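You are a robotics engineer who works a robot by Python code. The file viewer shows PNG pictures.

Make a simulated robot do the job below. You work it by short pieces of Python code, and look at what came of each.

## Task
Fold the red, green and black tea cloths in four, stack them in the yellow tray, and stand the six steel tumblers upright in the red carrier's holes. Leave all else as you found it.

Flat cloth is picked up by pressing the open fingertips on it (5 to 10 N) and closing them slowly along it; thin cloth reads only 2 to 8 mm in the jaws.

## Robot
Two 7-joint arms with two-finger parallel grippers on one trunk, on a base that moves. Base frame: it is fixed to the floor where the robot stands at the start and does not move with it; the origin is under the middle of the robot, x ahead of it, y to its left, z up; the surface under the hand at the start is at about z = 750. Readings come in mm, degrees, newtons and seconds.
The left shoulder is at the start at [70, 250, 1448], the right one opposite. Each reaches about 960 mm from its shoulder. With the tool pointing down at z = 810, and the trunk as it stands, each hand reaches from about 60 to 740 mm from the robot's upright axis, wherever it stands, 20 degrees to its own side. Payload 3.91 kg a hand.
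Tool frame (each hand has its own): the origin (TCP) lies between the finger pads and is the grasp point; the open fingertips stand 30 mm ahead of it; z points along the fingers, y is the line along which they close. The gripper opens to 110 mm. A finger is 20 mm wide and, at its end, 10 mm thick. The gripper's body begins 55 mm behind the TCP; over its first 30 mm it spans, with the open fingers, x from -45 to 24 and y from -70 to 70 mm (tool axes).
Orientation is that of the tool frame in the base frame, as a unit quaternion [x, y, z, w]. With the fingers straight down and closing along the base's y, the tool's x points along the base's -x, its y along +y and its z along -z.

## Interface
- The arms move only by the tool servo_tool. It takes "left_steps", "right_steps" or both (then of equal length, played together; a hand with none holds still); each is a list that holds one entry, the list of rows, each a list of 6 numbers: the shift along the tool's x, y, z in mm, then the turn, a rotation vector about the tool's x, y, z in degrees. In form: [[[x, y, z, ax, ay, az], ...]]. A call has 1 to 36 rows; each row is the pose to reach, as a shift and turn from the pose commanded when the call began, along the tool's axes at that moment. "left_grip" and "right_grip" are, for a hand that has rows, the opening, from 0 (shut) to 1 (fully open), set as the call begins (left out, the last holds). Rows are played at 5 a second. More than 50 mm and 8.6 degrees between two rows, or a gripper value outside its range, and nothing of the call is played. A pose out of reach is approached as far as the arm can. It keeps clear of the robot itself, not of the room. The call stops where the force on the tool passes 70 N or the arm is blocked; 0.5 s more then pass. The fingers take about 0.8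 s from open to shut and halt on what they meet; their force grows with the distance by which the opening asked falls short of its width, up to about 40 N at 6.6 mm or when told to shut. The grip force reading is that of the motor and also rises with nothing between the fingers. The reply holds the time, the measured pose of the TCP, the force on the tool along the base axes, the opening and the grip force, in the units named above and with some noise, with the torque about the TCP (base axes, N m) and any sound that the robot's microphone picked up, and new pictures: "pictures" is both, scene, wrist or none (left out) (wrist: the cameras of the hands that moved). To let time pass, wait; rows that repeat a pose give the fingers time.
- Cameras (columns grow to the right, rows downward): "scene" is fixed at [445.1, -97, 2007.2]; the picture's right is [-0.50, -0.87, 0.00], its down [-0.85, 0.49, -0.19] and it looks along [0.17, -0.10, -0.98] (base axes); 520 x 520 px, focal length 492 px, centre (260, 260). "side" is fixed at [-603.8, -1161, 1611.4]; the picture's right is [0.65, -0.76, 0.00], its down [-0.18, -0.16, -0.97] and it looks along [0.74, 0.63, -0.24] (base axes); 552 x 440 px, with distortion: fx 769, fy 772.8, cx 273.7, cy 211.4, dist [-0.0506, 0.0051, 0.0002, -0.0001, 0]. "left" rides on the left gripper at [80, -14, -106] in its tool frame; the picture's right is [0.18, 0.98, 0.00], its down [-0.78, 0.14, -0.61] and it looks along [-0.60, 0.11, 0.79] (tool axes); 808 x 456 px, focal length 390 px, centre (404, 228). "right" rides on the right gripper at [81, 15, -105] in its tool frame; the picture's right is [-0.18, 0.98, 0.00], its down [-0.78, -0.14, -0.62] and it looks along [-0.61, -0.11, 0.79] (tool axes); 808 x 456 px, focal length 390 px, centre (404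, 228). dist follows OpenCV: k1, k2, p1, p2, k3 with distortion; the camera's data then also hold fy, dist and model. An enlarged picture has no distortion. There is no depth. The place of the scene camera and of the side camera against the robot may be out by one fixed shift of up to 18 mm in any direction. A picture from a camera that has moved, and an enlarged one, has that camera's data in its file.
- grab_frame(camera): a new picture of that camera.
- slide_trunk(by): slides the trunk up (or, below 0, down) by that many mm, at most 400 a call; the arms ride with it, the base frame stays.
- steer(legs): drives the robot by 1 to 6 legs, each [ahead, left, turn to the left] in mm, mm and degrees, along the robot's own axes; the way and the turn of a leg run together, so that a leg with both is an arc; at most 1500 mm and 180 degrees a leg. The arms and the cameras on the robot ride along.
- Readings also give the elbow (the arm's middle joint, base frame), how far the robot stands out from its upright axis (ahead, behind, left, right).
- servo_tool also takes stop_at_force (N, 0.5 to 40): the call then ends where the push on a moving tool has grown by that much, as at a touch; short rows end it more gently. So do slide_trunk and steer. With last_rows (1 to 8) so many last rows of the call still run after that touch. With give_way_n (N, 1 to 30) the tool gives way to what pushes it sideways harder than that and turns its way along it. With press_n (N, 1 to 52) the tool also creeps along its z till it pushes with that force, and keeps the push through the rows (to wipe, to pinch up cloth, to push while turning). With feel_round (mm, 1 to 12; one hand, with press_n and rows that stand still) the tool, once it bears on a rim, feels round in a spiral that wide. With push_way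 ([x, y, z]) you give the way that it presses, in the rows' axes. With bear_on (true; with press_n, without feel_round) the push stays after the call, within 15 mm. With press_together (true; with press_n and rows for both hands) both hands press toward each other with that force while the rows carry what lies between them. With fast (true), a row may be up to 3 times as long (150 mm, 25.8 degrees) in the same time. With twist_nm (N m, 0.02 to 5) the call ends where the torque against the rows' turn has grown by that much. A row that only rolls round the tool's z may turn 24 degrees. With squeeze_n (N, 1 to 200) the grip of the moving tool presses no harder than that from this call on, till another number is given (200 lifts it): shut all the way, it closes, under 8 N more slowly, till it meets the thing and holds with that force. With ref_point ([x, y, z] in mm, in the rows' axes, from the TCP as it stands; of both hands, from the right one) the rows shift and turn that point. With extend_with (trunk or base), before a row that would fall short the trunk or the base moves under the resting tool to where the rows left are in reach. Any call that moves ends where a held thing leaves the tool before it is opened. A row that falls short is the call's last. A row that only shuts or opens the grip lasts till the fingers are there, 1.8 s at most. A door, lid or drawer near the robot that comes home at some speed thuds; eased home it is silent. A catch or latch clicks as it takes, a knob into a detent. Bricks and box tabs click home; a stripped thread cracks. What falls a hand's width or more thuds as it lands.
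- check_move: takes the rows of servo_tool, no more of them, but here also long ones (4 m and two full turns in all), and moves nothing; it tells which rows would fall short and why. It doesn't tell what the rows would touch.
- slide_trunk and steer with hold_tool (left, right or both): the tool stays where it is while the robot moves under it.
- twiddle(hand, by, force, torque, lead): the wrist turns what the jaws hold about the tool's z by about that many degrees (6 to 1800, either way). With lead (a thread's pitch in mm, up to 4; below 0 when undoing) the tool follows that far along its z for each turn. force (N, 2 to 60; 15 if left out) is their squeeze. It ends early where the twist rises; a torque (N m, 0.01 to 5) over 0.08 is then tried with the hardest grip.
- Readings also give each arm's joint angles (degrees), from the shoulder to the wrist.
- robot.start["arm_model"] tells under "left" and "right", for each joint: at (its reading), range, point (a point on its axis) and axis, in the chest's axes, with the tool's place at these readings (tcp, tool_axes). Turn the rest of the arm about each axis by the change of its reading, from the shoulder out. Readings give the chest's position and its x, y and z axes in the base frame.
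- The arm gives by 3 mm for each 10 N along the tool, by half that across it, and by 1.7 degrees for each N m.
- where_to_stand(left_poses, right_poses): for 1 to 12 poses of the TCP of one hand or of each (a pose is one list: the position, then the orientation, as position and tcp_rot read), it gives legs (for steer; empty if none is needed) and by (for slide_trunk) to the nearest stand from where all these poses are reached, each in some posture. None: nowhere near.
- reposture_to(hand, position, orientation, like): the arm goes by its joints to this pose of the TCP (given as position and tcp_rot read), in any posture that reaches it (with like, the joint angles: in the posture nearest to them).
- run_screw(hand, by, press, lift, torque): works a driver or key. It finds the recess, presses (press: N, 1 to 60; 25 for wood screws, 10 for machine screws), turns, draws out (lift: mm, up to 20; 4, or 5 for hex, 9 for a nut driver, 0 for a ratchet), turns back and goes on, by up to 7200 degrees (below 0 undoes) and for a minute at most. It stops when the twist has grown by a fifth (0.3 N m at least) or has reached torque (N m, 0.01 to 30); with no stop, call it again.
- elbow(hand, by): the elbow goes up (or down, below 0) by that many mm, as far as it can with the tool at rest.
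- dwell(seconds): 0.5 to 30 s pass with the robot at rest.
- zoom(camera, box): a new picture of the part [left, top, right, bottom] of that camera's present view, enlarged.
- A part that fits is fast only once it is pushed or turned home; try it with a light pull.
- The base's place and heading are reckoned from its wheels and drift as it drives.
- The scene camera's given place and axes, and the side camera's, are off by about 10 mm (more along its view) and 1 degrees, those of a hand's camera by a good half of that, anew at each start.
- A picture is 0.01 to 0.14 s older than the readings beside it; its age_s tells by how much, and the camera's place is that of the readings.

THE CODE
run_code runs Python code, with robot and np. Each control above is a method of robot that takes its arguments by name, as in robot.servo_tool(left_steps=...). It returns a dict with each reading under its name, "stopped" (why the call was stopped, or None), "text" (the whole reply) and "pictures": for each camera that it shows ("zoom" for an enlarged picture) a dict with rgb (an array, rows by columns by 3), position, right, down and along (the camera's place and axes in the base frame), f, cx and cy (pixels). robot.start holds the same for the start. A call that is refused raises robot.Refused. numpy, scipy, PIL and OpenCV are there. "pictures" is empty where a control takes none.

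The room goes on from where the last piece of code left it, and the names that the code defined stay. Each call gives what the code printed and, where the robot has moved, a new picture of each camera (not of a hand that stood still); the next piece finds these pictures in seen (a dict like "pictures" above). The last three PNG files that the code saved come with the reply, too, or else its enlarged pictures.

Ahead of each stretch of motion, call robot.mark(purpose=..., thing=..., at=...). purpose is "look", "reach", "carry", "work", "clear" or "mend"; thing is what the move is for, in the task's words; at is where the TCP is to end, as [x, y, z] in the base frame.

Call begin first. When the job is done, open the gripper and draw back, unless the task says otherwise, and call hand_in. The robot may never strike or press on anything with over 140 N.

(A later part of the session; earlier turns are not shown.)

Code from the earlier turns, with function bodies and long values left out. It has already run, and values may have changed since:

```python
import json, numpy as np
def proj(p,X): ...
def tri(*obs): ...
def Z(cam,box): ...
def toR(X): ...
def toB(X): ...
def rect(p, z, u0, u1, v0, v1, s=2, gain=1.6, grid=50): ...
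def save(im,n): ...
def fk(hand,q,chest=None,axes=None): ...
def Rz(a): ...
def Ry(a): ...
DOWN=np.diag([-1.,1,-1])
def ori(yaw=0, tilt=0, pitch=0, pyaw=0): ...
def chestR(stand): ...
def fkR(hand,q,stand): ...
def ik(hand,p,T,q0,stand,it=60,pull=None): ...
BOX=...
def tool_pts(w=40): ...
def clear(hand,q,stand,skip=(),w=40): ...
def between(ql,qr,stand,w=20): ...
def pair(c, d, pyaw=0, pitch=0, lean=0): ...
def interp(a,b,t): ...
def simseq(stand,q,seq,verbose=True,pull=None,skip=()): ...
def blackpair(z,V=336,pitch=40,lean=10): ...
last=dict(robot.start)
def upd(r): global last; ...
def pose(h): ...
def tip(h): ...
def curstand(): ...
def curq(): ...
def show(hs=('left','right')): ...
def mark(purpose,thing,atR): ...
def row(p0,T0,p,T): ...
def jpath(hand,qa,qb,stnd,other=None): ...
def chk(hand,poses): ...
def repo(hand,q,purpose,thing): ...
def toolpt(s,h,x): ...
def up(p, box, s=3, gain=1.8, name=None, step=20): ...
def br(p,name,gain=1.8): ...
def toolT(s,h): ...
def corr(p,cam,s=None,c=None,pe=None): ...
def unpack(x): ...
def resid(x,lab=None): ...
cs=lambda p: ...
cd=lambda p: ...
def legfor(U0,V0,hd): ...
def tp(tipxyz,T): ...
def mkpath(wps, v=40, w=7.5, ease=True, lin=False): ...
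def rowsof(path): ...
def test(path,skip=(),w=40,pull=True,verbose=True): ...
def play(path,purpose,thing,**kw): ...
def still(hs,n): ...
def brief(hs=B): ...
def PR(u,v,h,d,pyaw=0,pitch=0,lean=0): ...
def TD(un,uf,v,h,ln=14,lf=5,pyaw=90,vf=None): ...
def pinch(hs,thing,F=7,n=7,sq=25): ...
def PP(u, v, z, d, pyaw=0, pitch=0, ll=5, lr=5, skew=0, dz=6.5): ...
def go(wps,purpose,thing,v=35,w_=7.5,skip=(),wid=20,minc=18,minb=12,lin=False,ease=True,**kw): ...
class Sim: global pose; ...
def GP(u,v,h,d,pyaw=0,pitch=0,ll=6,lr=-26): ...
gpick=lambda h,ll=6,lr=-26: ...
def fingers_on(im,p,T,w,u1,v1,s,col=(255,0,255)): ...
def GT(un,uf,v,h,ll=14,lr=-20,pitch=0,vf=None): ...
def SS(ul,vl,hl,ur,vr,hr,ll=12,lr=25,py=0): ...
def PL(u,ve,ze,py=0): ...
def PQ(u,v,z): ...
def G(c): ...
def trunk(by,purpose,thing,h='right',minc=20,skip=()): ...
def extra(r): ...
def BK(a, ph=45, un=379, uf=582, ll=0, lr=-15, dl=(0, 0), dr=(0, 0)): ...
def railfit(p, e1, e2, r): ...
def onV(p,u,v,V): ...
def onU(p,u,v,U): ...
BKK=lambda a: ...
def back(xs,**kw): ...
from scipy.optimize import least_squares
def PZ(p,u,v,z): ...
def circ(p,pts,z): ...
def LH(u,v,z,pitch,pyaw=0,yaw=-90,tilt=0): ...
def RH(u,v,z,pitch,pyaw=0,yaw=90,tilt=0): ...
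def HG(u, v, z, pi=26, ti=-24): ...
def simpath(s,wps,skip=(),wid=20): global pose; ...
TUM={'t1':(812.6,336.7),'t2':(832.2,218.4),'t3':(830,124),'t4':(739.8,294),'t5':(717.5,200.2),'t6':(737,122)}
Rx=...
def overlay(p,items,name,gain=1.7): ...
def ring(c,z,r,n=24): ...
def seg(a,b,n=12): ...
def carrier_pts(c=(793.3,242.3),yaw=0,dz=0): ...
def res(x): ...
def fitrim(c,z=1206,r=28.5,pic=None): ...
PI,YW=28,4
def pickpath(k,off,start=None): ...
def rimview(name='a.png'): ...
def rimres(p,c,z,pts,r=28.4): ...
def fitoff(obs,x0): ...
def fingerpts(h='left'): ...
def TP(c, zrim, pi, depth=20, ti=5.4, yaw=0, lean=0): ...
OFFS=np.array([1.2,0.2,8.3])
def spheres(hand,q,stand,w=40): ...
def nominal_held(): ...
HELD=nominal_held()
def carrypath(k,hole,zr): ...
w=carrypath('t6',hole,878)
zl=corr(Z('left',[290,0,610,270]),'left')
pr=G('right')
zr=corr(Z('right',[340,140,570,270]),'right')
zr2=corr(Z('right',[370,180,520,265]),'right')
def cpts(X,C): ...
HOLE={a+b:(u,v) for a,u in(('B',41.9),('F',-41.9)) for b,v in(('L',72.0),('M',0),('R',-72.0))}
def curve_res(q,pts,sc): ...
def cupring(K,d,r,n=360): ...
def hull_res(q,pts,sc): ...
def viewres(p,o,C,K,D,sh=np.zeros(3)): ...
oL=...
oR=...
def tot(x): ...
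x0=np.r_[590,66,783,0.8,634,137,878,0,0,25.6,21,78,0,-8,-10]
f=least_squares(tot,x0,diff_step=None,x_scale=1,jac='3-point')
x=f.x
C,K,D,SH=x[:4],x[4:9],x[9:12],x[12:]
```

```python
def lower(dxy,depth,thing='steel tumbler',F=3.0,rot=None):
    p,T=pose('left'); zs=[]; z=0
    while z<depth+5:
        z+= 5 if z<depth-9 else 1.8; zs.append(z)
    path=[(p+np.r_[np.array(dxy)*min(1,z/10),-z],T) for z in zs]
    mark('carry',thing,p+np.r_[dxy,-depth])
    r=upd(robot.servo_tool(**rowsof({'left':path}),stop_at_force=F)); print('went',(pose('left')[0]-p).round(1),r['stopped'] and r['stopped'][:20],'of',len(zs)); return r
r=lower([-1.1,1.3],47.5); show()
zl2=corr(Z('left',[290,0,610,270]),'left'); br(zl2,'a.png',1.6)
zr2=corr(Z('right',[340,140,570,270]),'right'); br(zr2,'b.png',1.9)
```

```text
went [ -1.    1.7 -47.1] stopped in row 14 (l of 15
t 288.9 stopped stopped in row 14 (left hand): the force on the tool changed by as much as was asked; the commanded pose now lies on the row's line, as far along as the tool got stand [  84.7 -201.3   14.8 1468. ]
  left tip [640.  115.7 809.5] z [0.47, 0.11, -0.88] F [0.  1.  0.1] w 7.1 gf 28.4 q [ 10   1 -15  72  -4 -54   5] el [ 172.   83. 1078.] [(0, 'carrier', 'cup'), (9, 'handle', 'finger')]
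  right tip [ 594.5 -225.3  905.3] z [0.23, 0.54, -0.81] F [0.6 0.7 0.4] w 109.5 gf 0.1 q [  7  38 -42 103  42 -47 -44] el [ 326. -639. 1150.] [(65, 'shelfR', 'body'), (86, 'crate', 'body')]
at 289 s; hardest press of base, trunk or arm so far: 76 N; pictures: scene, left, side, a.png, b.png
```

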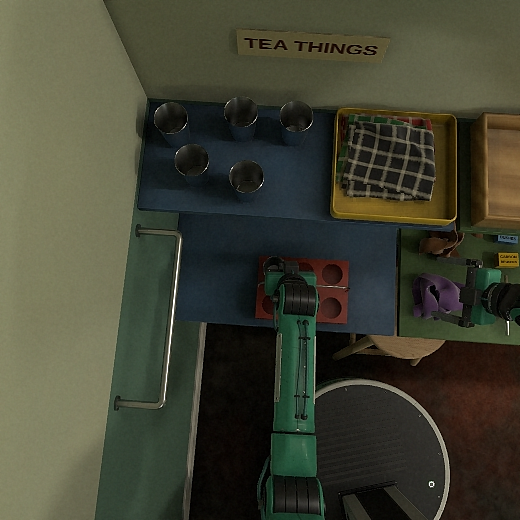

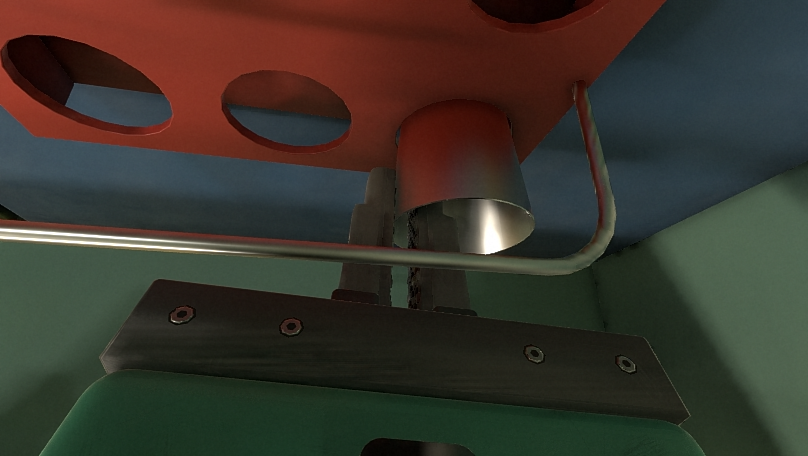

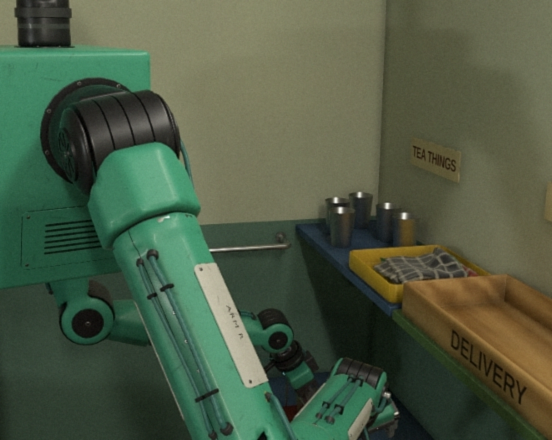

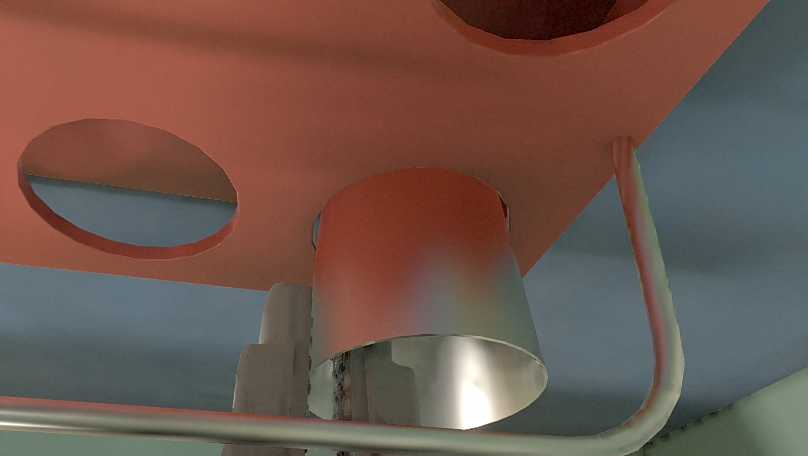

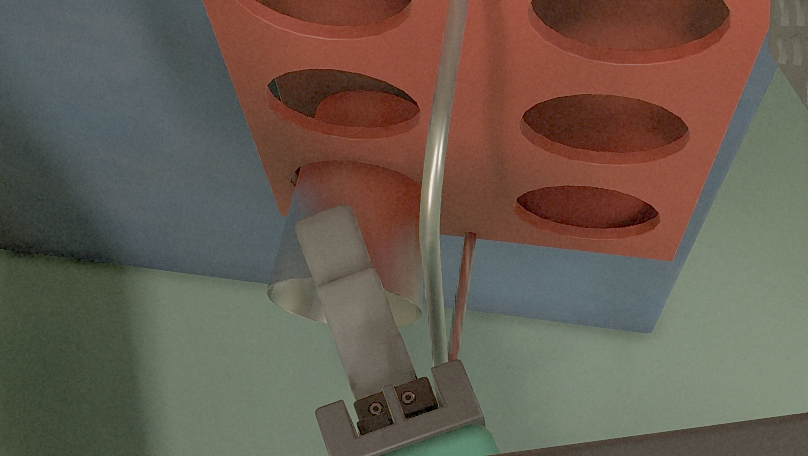

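```python
SEAT=pose('left'); print('seat',SEAT[0].round(1))
def TP(c,zrim,pi,depth=20,ti=5.4,yaw=0,lean=0):
    T=Rx(ti)@Ry(-pi)@DOWN
    t=np.array([3.0,-24.0,0])+Rx(ti)@np.array([0,0,-depth])
    A=Rz(yaw)@Ry(-lean)
    return {'left':tp(np.array([c[0],c[1],zrim])+A@t,A@T)}
print('nominal',TP((635,137.6),831,PI,yaw=YW)['left'][0].round(1))
def pickpath(k,frm):
    c=np.array(TUM[k])+OFFS[:2]; zr=1206+OFFS[2]; p,T=pose('left')
    w=[{'left':(p+[0,0,35],T)},{'left':(p+[-4,0,85],T)}]
    vm=min(c[1],215)
    w+=[TP((min(frm[0],600),(vm+frm[1])/2),1075,PI,yaw=YW,lean=5),TP((640,vm),zr+10,PI,yaw=YW,lean=8)]
    if c[0]>780: w+=[TP((730,(c[1]+vm)/2+0.3*(c[1]-vm)),zr+42,PI,yaw=YW,lean=5)]
    return w+[TP(c-[21,0],zr+40,PI,yaw=YW,lean=2)]
def release_and_reach(k,frm):
    global HELD
    w=pickpath(k,frm); HELD=None
    s=Sim(); o=simpath(s,w,skip=('handle','carrier'),wid=24); print(o,s.q['left'].round())
    if o[0][0][0]<10 or o[2]>2: print('NOT STARTED'); return None
    mark('clear','steel tumbler',pose('left')[0]+[0,0,85])
    upd(robot.servo_tool(**still(('left',),1),left_grip=0.21))
    r=go(w,'reach','steel tumbler',v=44,w_=8,wid=24,skip=('handle','carrier'),minc=10); brief(); return r
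def lookrim(k):
    c=np.array(TUM[k])+OFFS[:2]; p=corr(Z('left',[330,10,600,222]),'left')
    overlay(p,[(ring(c,1206+OFFS[2],28.4,36),(0,255,255))],'a.png',1.5); return p
r=release_and_reach('t5',(635,137.6))
if r: zl=lookrim('t5'); br(corr(Z('right',[340,60,600,270]),'right'),'b.png',1.9)
```

```text
seat [626.  112.2 835.8]
nominal [625.7 112.3 837.5]
([(18, 'tumblers', 'finger', 11), (48, 'shelf', 'finger', 8), (72, 'trayL', 'body', 4)], (7, 'l', 6, 12), 0) [  38.    4.   -9.  101.    6. -108.   -1.]
rows 12 err 0 between (251, 'body', 'finger', 0) {'left': ([38, 4, -9, 101, 6, -108, -1], [(18, 'tumblers', 'finger', 10), (100, 'shelf', 'finger', 10)])} every row is in reach
   l tip[ 701.8  178.3 1235.8] F[-0.2  0.7  0. ] w23.1 gf0.0 | r tip[ 594.  -225.3  905.6] F[0.6 0.3 0.2] w109.5 gf0.2 None
at 292 s; hardest press of base, trunk or arm so far: 76 N; pictures: scene, left, side, a.png, b.png
```

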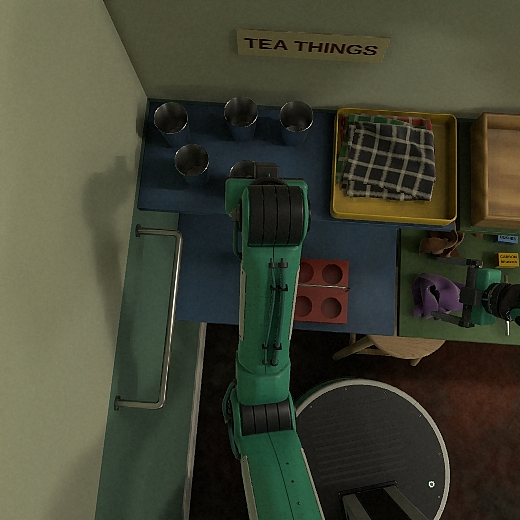

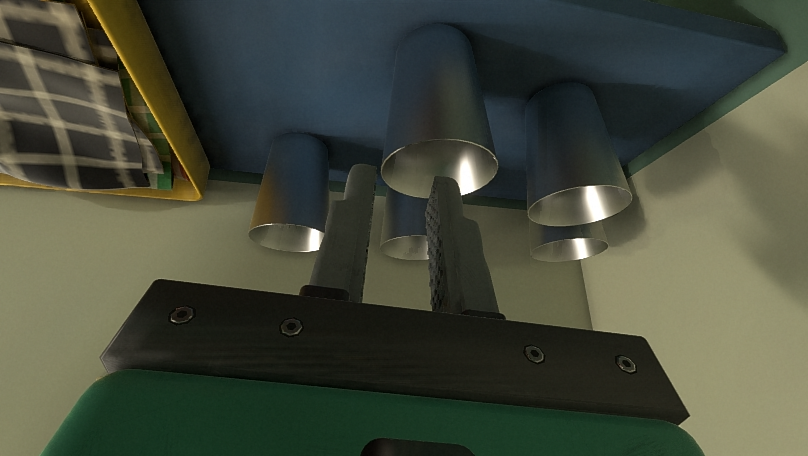

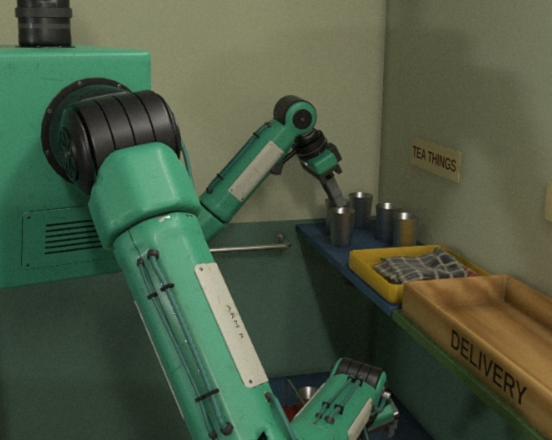

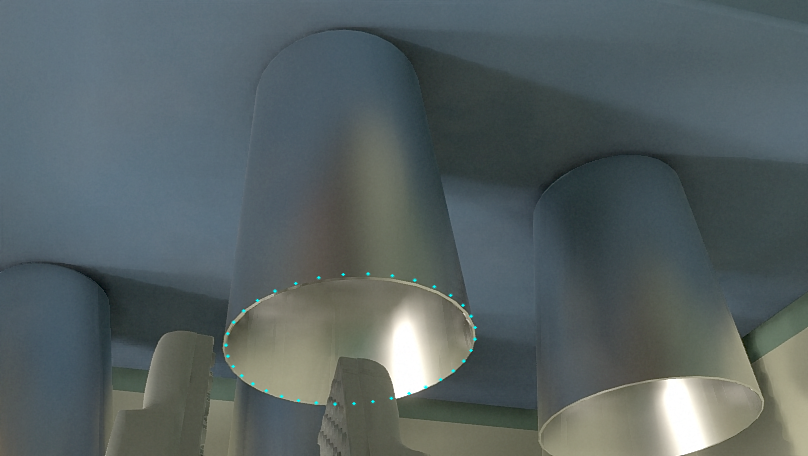

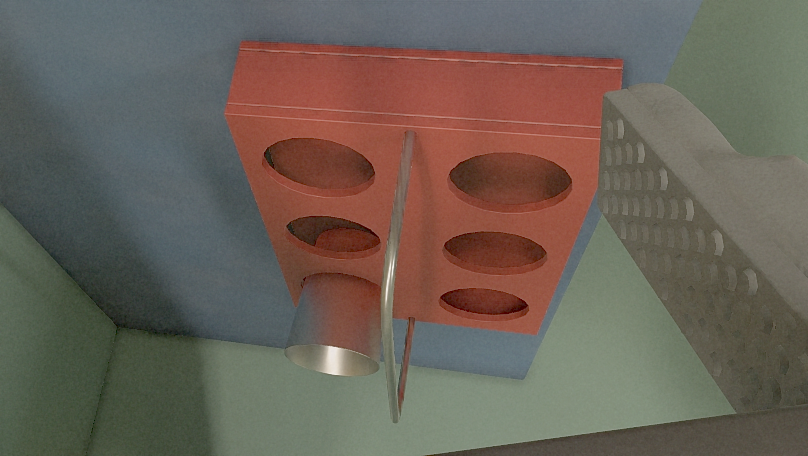

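```python
def nominal_held():
    p,T=TP((0,0),0,PI)['left']; X=np.vstack([ring((0,0),-d,28.5-7*d/77,12) for d in(0,26,53,77)]); return (X-p)@T
def holeat(k): return cpts([(*HOLE[k],0)],C)[0][:2]
def pick_and_carry(k,hk,d=(0,0,0)):
    global HELD
    c=np.array(TUM[k])+OFFS[:2]+d[:2]; zr=1206+OFFS[2]+d[2]
    r=go([TP(c,zr,PI,yaw=YW)],'reach','steel tumbler',v=20,wid=24,skip=('tumblers',),minc=12); brief()
    if not r or r['stopped'] or np.linalg.norm(last['left_wrist_force'])>4: print('CHECK'); return None
    upd(robot.servo_tool(**still(('left',),1),left_grip=0.0,squeeze_n=25)); brief()
    if not 5<last['left_width']<9.5: print('ODD WIDTH'); return None
    HELD=nominal_held(); hole=holeat(hk); vm=min(c[1],200)
    w=[TP(c-[7,0],zr+17,PI,yaw=YW,lean=1)]
    if c[0]>780: w+=[TP((735,c[1]-0.25*(c[1]-vm)),zr+23,PI,yaw=YW,lean=3)]
    w+=[TP((645,(c[1]+2*vm)/3),zr+22,PI,yaw=YW,lean=5),TP((min(600,hole[0]+35),(2*vm+hole[1])/3),1180,PI,yaw=YW,lean=6)]
    w+=[TP((min(hole[0],615),hole[1]),1020,PI,yaw=YW,lean=2),TP(hole,950,PI,yaw=YW),TP(hole,876,PI,yaw=YW)]
    r=go(w,'carry','steel tumbler',v=42,wid=8,skip=('tumblers',),minc=10); brief()
    return r
def lookhole(hk):
    p,T=pose('left'); pn,Tn=TP((0,0),0,PI,yaw=YW)['left']; K=np.r_[p-T@Tn.T@pn,0,0]
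    a=corr(Z('left',[290,0,610,270]),'left'); u,v=proj(G('right'),toB(np.r_[holeat(hk),815]+SH)); b=corr(Z('right',[int(u-125),int(v-75),int(u+125),int(v+66)]),'right')
    for pic,sh,nm in((a,0,'a.png'),(b,SH,'b.png')):
        overlay(pic,[(cpts(ring(HOLE[k],0,D[0],20),C)+sh,(0,255,255)) for k in HOLE]+[(cupring(K,0,28.5,24)+sh,(255,255,0)),(cupring(K,D[2],D[1],24)+sh,(255,255,0))],nm,1.8)
    print('nominal rim',K[:3].round(1),'hole',holeat(hk).round(1)); return a,b,K
r=pick_and_carry('t5','BM',(0.3,-0.3,0.5))
if r: zl,zr,K0=lookhole('BM')
```

```text
rows 4 err 0 between (364, 'upper', 'upper', 0) {'left': ([37, 4, -11, 95, 5, -103, -1], [(66, 'shelf', 'finger', 3), (108, 'trayF', 'body', 3)])} every row is in reach
   l tip[ 723.8  177.5 1193.6] F[-0.   0.6  0.5] w23.1 gf0.1 | r tip[ 594.3 -225.4  905.4] F[0.1 0.6 0.4] w109.5 gf0.1 None
   l tip[ 723.9  177.6 1193.9] F[0.  0.9 0.4] w8.2 gf26.3 | r tip[ 594.4 -225.4  905.2] F[0.3 0.6 0.3] w109.5 gf0.0 None
rows 14 err 0 between (182, 'body', 'finger', 13) {'left': ([9, -1, -23, 80, -9, -63, 13], [(15, 'handle', 'cup', 13), (20, 'carrier', 'cup', 13)])} every row is in reach
   l tip[640.7  42.  856. ] F[-0.   0.7 -0.3] w8.2 gf26.3 | r tip[ 594.5 -225.7  905.2] F[0.3 0.2 0.6] w109.5 gf0.0 None
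nominal rim [636.   63.9 875.8] hole [635.2  65.6]
at 298 s; hardest press of base, trunk or arm so far: 76 N; pictures: scene, left, side, a.png, b.png
```

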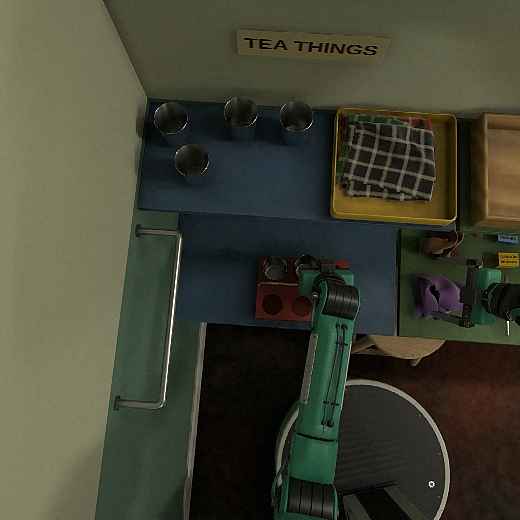

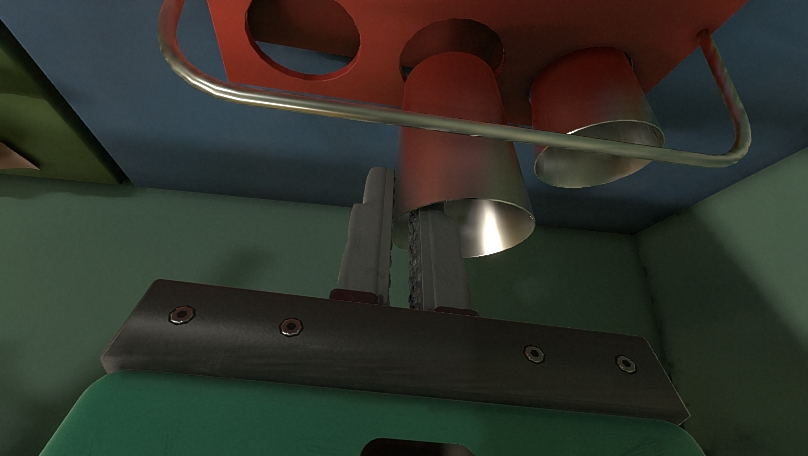

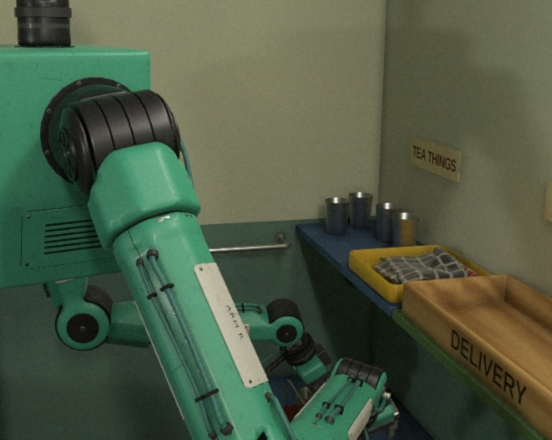

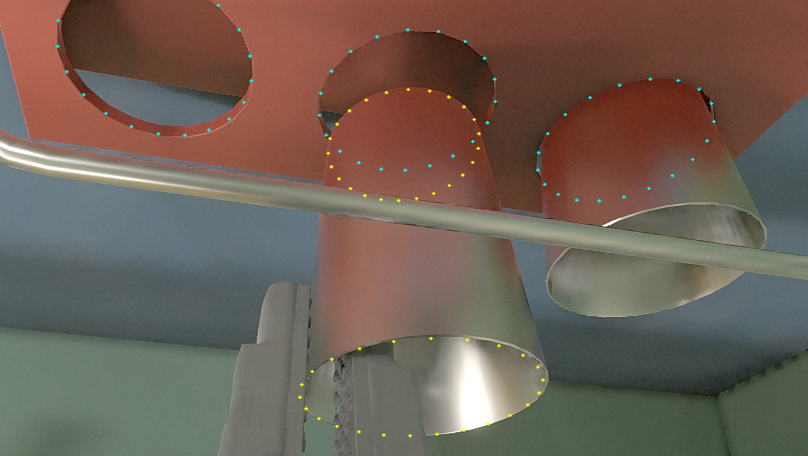

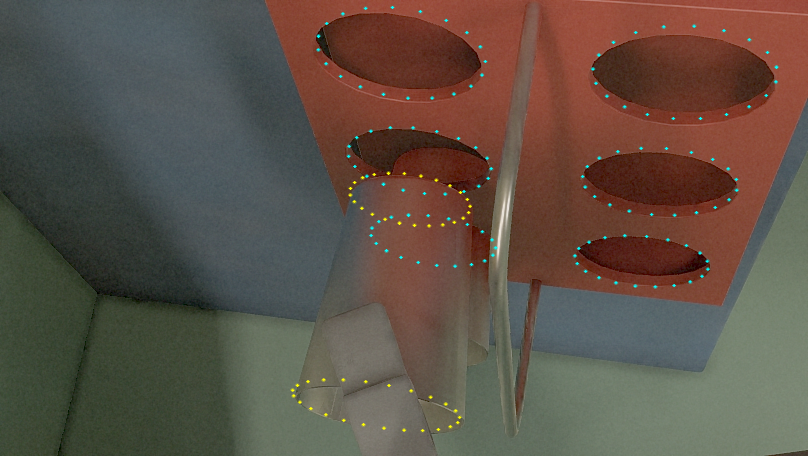

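```python
def seat(hk,K0,d=(0,0)):
    r=lower(holeat(hk)-K0[:2]+d,K0[2]-829.3); brief()
    z=pose('left')[0][2]-SEAT[0][2]; print('height against first seat',round(z,1)); return bool(r['stopped']) and abs(z)<3
ok=seat('BM',K0,(0.2,-0.3))
if ok:
    r=release_and_reach('t4',holeat('BM'))
    if r: zl=lookrim('t4'); br(corr(Z('right',[340,60,600,270]),'right'),'b.png',1.9)
```

```text
went [ -0.6   2.  -46.7] stopped in row 14 (l of 15
   l tip[640.   44.  809.3] F[0.2 0.8 0.1] w8.2 gf25.6 | r tip[ 594.5 -225.5  905.3] F[0.8 0.4 0.7] w109.5 gf0.0 stopped in row 14 (left hand): the force on the tool changed by as much as was asked; the commanded pose now lies on the row's line, as far along as the tool got
height against first seat -0.2
([(17, 'tumblers', 'finger', 12), (48, 'shelf', 'finger', 8), (66, 'lwall', 'body', 14)], (11, 'l', 6, 12), 0) [  42.   11.   -5.   92.   13. -102.   -7.]
rows 14 err 0 between (179, 'body', 'finger', 0) {'left': ([42, 11, -5, 92, 13, -102, -7], [(18, 'tumblers', 'finger', 11), (75, 'rail', 'upper', 11)])} every row is in reach
   l tip[ 723.3  273.  1234. ] F[0.  0.6 0. ] w23.1 gf0.1 | r tip[ 594.  -225.1  905.6] F[0.4 0.4 0.2] w109.5 gf0.0 None
at 305 s; hardest press of base, trunk or arm so far: 76 N; pictures: scene, left, side, a.png, b.png
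```

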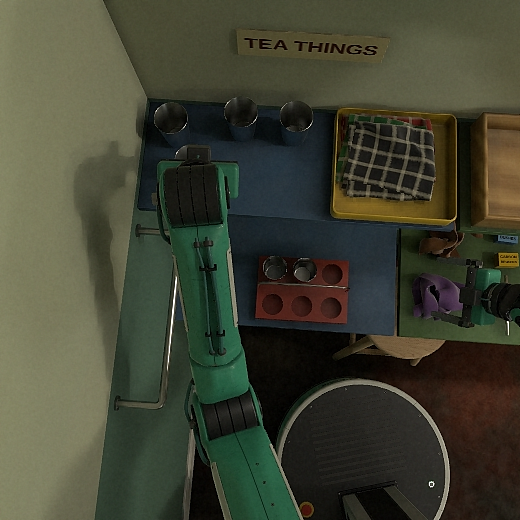

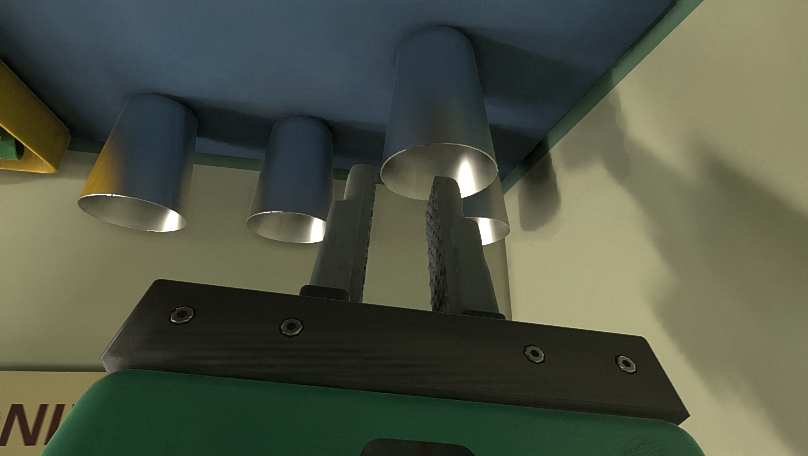

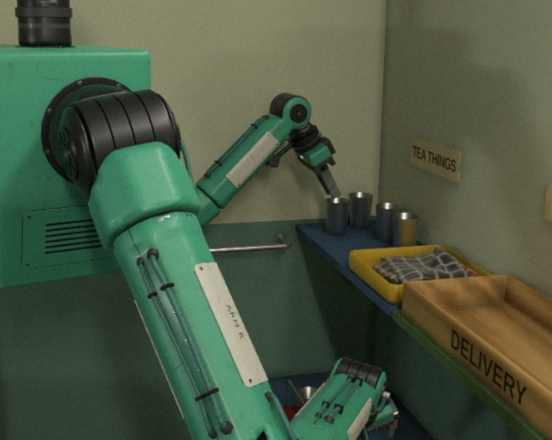

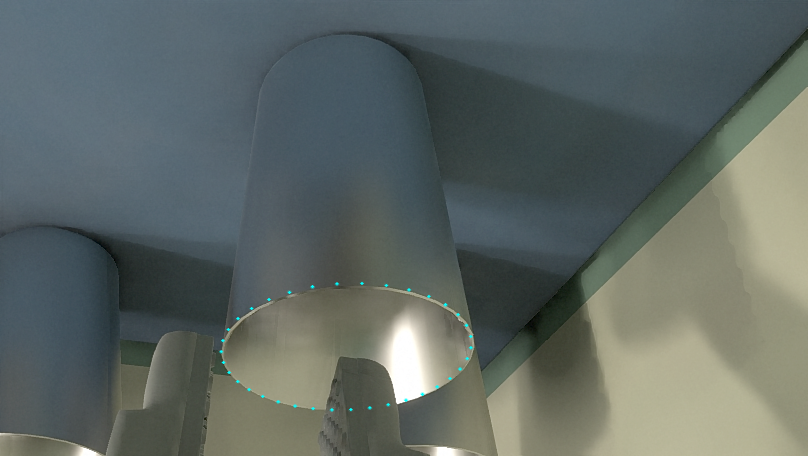

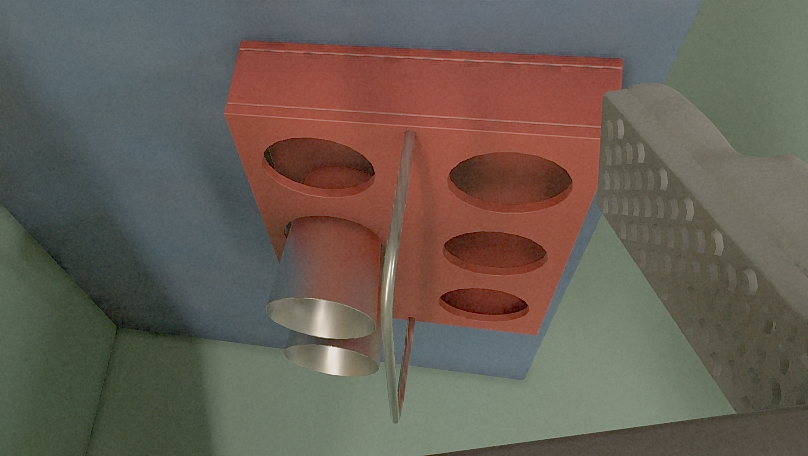

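```python
r=pick_and_carry('t4','BR',(0.2,0,0.3))
if r: zl,zr,K0=lookhole('BR')
```

```text
rows 4 err 0 between (364, 'upper', 'upper', 0) {'left': ([42, 10, -7, 85, 12, -97, -6], [(65, 'lwall', 'body', 0), (70, 'rail', 'upper', 0)])} every row is in reach
   l tip[ 746.2  272.9 1194.7] F[-0.1  0.9  0.2] w23.1 gf0.0 | r tip[ 594.3 -225.1  905.4] F[0.4 0.4 0.3] w109.5 gf0.1 None
   l tip[ 745.9  272.4 1194.9] F[0.6 0.9 2. ] w7.8 gf28.0 | r tip[ 594.3 -225.4  905.4] F[0.4 0.4 0.3] w109.5 gf0.1 None
rows 16 err 0 between (109, 'body', 'finger', 15) {'left': ([10, -4, -31, 77, -13, -64, 22], [(15, 'handle', 'cup', 15), (20, 'carrier', 'cup', 15)])} every row is in reach
   l tip[640.2 -28.8 855.8] F[-0.1  0.9 -0.3] w7.5 gf27.6 | r tip[ 594.5 -225.7  905.2] F[0.3 0.7 0.4] w109.5 gf0.1 None
nominal rim [635.7  -7.  875.7] hole [635.4  -6.4]
at 311 s; hardest press of base, trunk or arm so far: 76 N; pictures: scene, left, side, a.png, b.png
```

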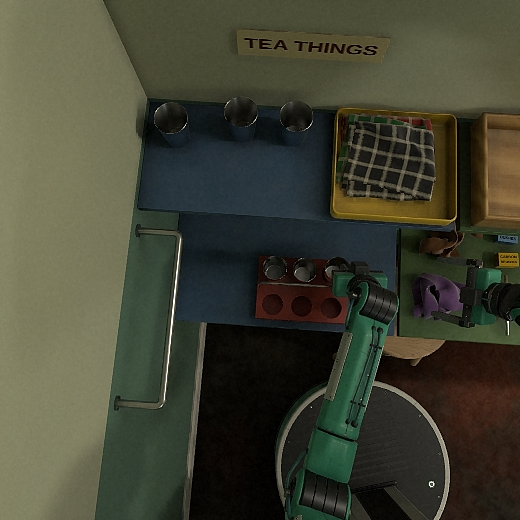

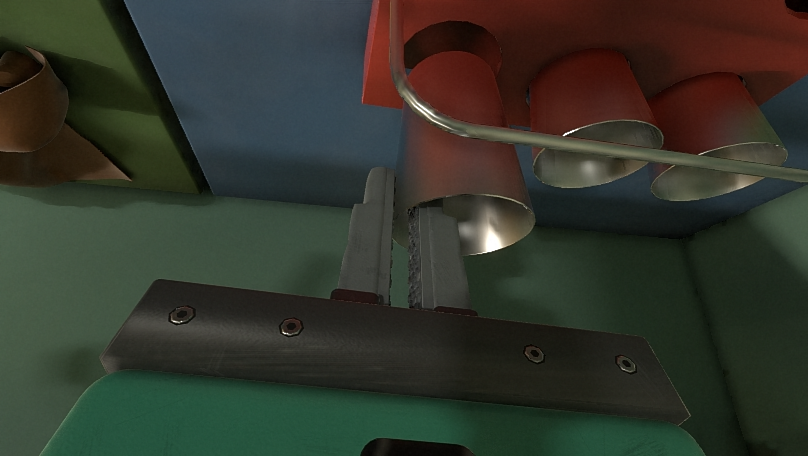

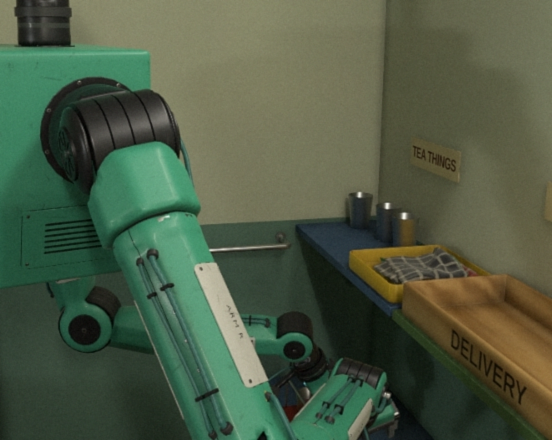

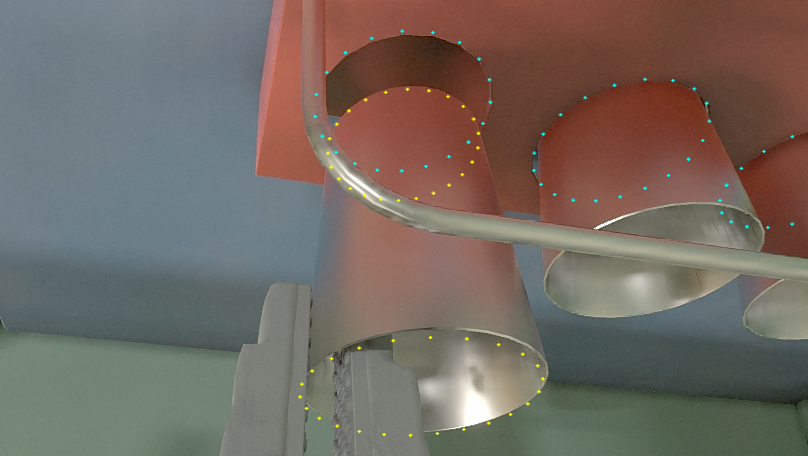

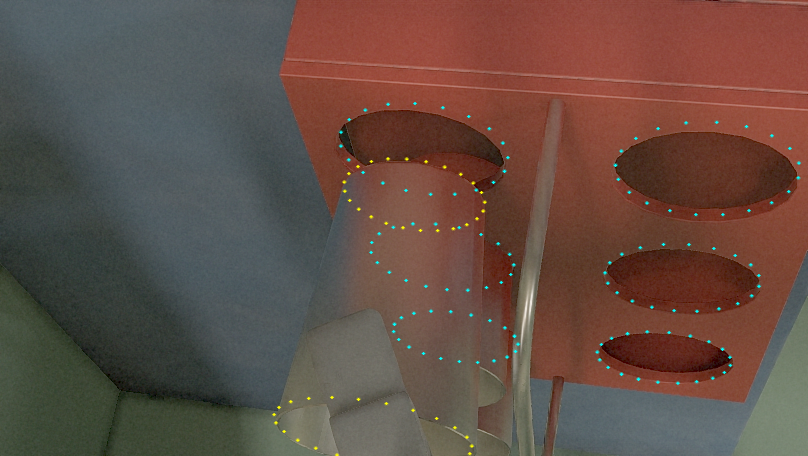

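```python
ok=seat('BR',K0,(0.8,-0.5))
BOX['tumblers']=((783,92,1127),(862,366,1207))
if ok:
    r=release_and_reach('t3',holeat('BR'))
    if r: zl=lookrim('t3'); br(corr(Z('right',[340,60,600,270]),'right'),'b.png',1.9)
```

```text
went [  0.7   0.2 -44.5] stopped in row 13 (l of 15
   l tip[640.9 -28.6 811.3] F[0.2 0.8 0.1] w7.5 gf28.0 | r tip[ 594.5 -225.5  905.2] F[0.4 0.7 0.4] w109.5 gf0.1 stopped in row 13 (left hand): the force on the tool changed by as much as was asked; the commanded pose now lies on the row's line, as far along as the tool got
height against first seat 1.8
([(24, 'tumblers', 'finger', 16), (49, 'trayL', 'finger', 9), (50, 'shelf', 'finger', 8)], (10, 'l', 6, 11), 0) [ 49.  -5. -16.  78.   1. -97.   5.]
rows 15 err 0 between (107, 'body', 'finger', 0) {'left': ([49, -5, -16, 78, 1, -97, 5], [(24, 'tumblers', 'finger', 14), (55, 'back', 'finger', 14)])} every row is in reach
   l tip[ 814.6  102.4 1235.2] F[-0.2  0.7  0.3] w23.5 gf0.0 | r tip[ 593.9 -225.5  905.3] F[0.2 0.5 0.4] w109.5 gf0.1 None
at 318 s; hardest press of base, trunk or arm so far: 76 N; pictures: scene, left, side, a.png, b.png
```

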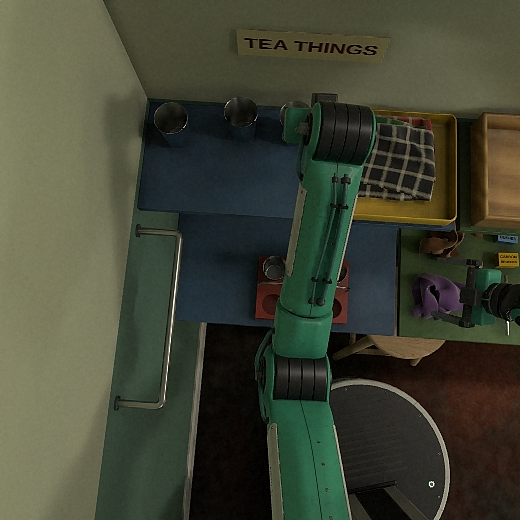

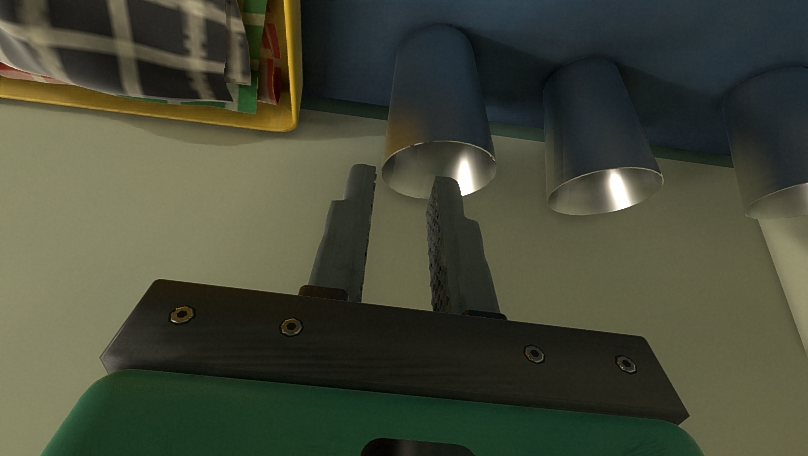

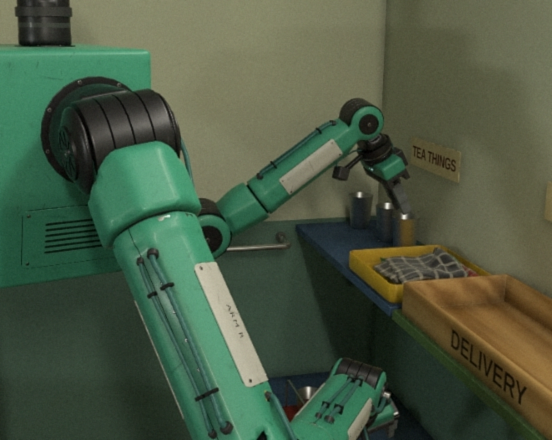

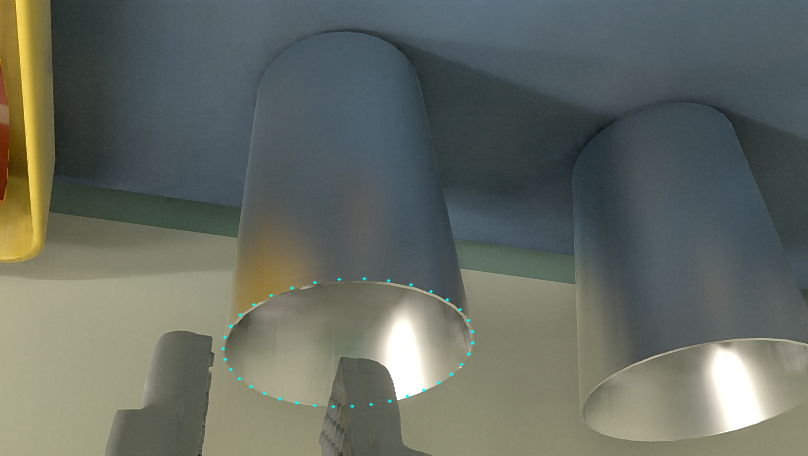

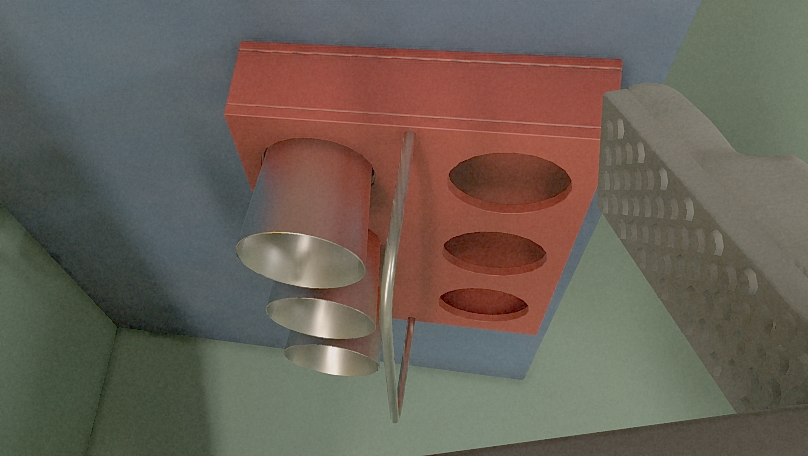

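```python
r=pick_and_carry('t3','FL',(0.5,0,0.2))
if r: zl,zr,K0=lookhole('FL')
```

```text
rows 4 err 0 between (362, 'upper', 'upper', 1) {'left': ([50, -5, -16, 70, 1, -92, 5], [(34, 'back', 'finger', 3), (42, 'trayL', 'finger', 3)])} every row is in reach
   l tip[ 836.8  101.6 1193.2] F[-0.1  0.8  0.5] w23.5 gf0.0 | r tip[ 594.3 -225.5  905.1] F[0.4 0.6 0.4] w109.5 gf0.1 None
   l tip[ 836.7  101.5 1193.2] F[-0.   0.7  0.5] w8.2 gf27.9 | r tip[ 594.4 -225.6  905.1] F[0.2 0.5 0.6] w109.5 gf0.0 None
rows 16 err 0 between (259, 'body', 'finger', 15) {'left': ([-1, 8, -18, 93, -2, -63, 8], [(9, 'handle', 'cup', 15), (20, 'carrier', 'cup', 15)])} every row is in reach
NOT PLAYED
   l tip[ 836.7  101.5 1193.2] F[-0.   0.7  0.5] w8.2 gf27.9 | r tip[ 594.4 -225.6  905.1] F[0.2 0.5 0.6] w109.5 gf0.0 None
at 321 s; hardest press of base, trunk or arm so far: 76 N; pictures: scene, left, side
```

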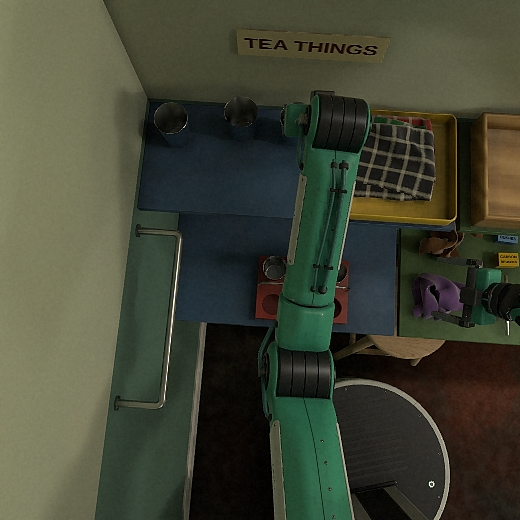

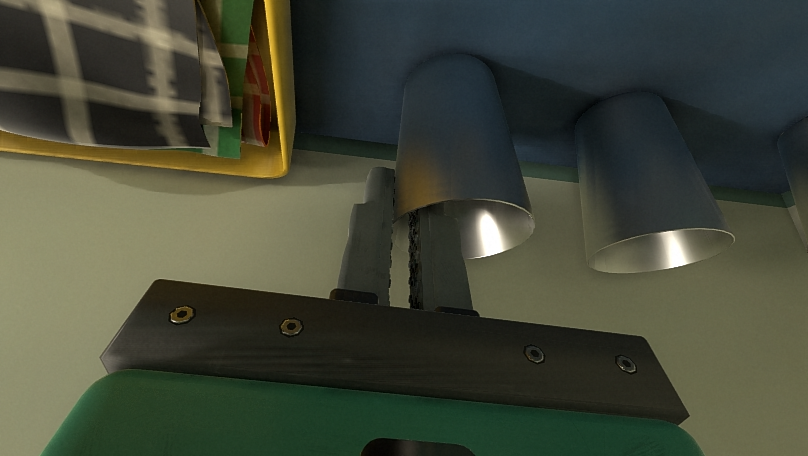

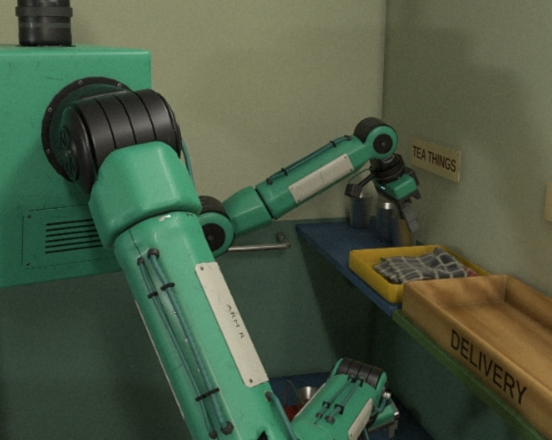

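```python
BOX['handle']=((590,-44,743),(596.5,175,860))
def carry(k,hk,d=(0,0,0)):
    c=np.array(TUM[k])+OFFS[:2]+d[:2]; zr=1206+OFFS[2]+d[2]; hole=holeat(hk); vm=min(c[1],200)
    w=[TP(c-[7,0],zr+17,PI,yaw=YW,lean=1),TP((735,c[1]-0.25*(c[1]-vm)),zr+23,PI,yaw=YW,lean=3)]
    w+=[TP((645,(c[1]+2*vm)/3),zr+22,PI,yaw=YW,lean=5),TP((min(600,hole[0]+35),(2*vm+hole[1])/3),1180,PI,yaw=YW,lean=6)]
    w+=[TP((min(hole[0],615),hole[1]),1020,PI,yaw=YW,lean=2),TP(hole,950,PI,yaw=YW),TP(hole,876,PI,yaw=YW)]
    r=go(w,'carry','steel tumbler',v=42,wid=8,skip=('tumblers',),minc=10); brief(); return r
r=carry('t3','FL',(0.5,0,0.2))
if r: zl,zr,K0=lookhole('FL')
```

```text
rows 16 err 0 between (259, 'body', 'finger', 15) {'left': ([-1, 8, -18, 93, -2, -63, 8], [(13, 'handle', 'cup', 15), (20, 'carrier', 'cup', 15)])} every row is in reach
   l tip[557.5 114.1 856. ] F[-0.1  0.7 -0.4] w8.2 gf27.3 | r tip[ 594.3 -225.3  905.1] F[0.3 0.4 0.3] w109.5 gf0.0 None
nominal rim [552.7 136.  875.8] hole [551.2 137.4]
at 325 s; hardest press of base, trunk or arm so far: 76 N; pictures: scene, left, side, a.png, b.png
```

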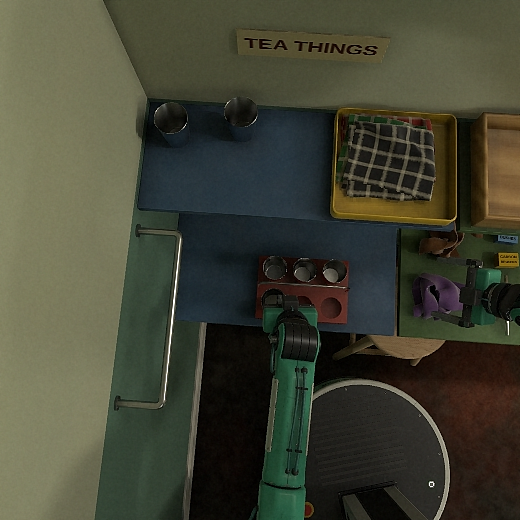

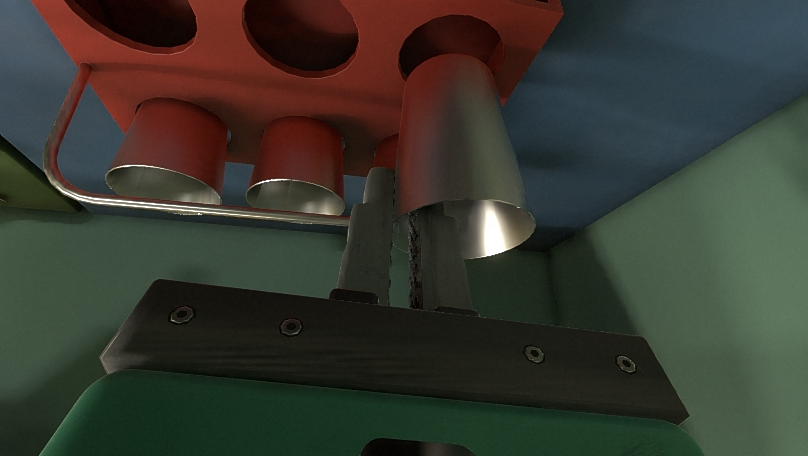

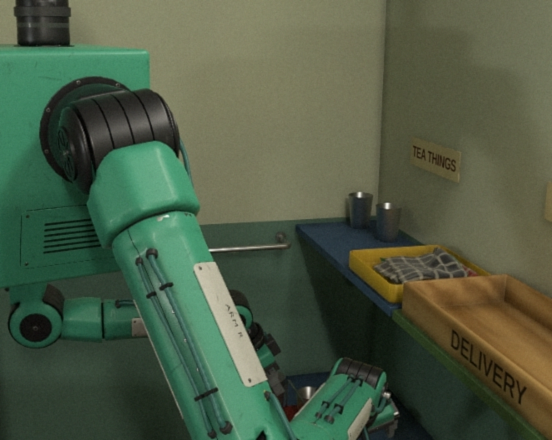

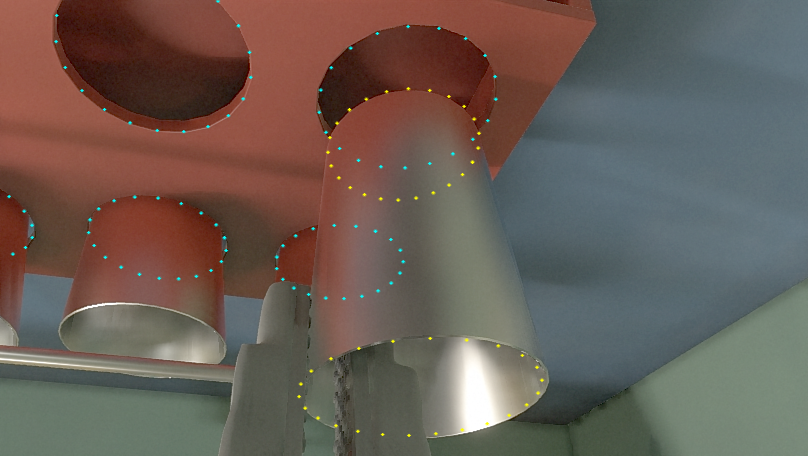

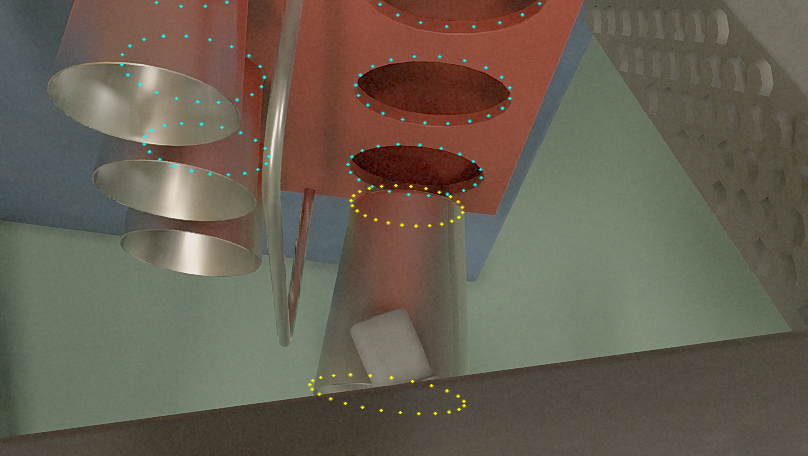

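```python
ok=seat('FL',K0,(0.5,-0.6))
if ok:
    r=release_and_reach('t2',holeat('FL'))
    if r: zl=lookrim('t2'); br(corr(Z('right',[340,60,600,270]),'right'),'b.png',1.9)
```

```text
went [ -1.8   0.3 -47. ] stopped in row 14 (l of 15
   l tip[555.7 114.4 809. ] F[-0.   0.7 -0.1] w8.2 gf27.1 | r tip[ 594.3 -225.2  905.1] F[0.1 0.6 0.4] w109.5 gf0.0 stopped in row 14 (left hand): the force on the tool changed by as much as was asked; the commanded pose now lies on the row's line, as far along as the tool got
height against first seat -0.5
([(23, 'tumblers', 'finger', 16), (54, 'back', 'finger', 16), (72, 'shelf', 'finger', 9)], (13, 'l', 6, 11), 0) [ 51.   4. -14.  75.   9. -94.   0.]
rows 15 err 0 between (254, 'body', 'finger', 0) {'left': ([51, 4, -14, 75, 9, -94, 0], [(23, 'tumblers', 'finger', 14), (54, 'back', 'finger', 14)])} every row is in reach
   l tip[ 818.   196.9 1234.1] F[-0.1  1.   0.2] w23.1 gf0.1 | r tip[ 593.8 -225.3  905.4] F[0.5 0.6 0.1] w109.5 gf0.1 None
at 333 s; hardest press of base, trunk or arm so far: 76 N; pictures: scene, left, side, a.png, b.png
```

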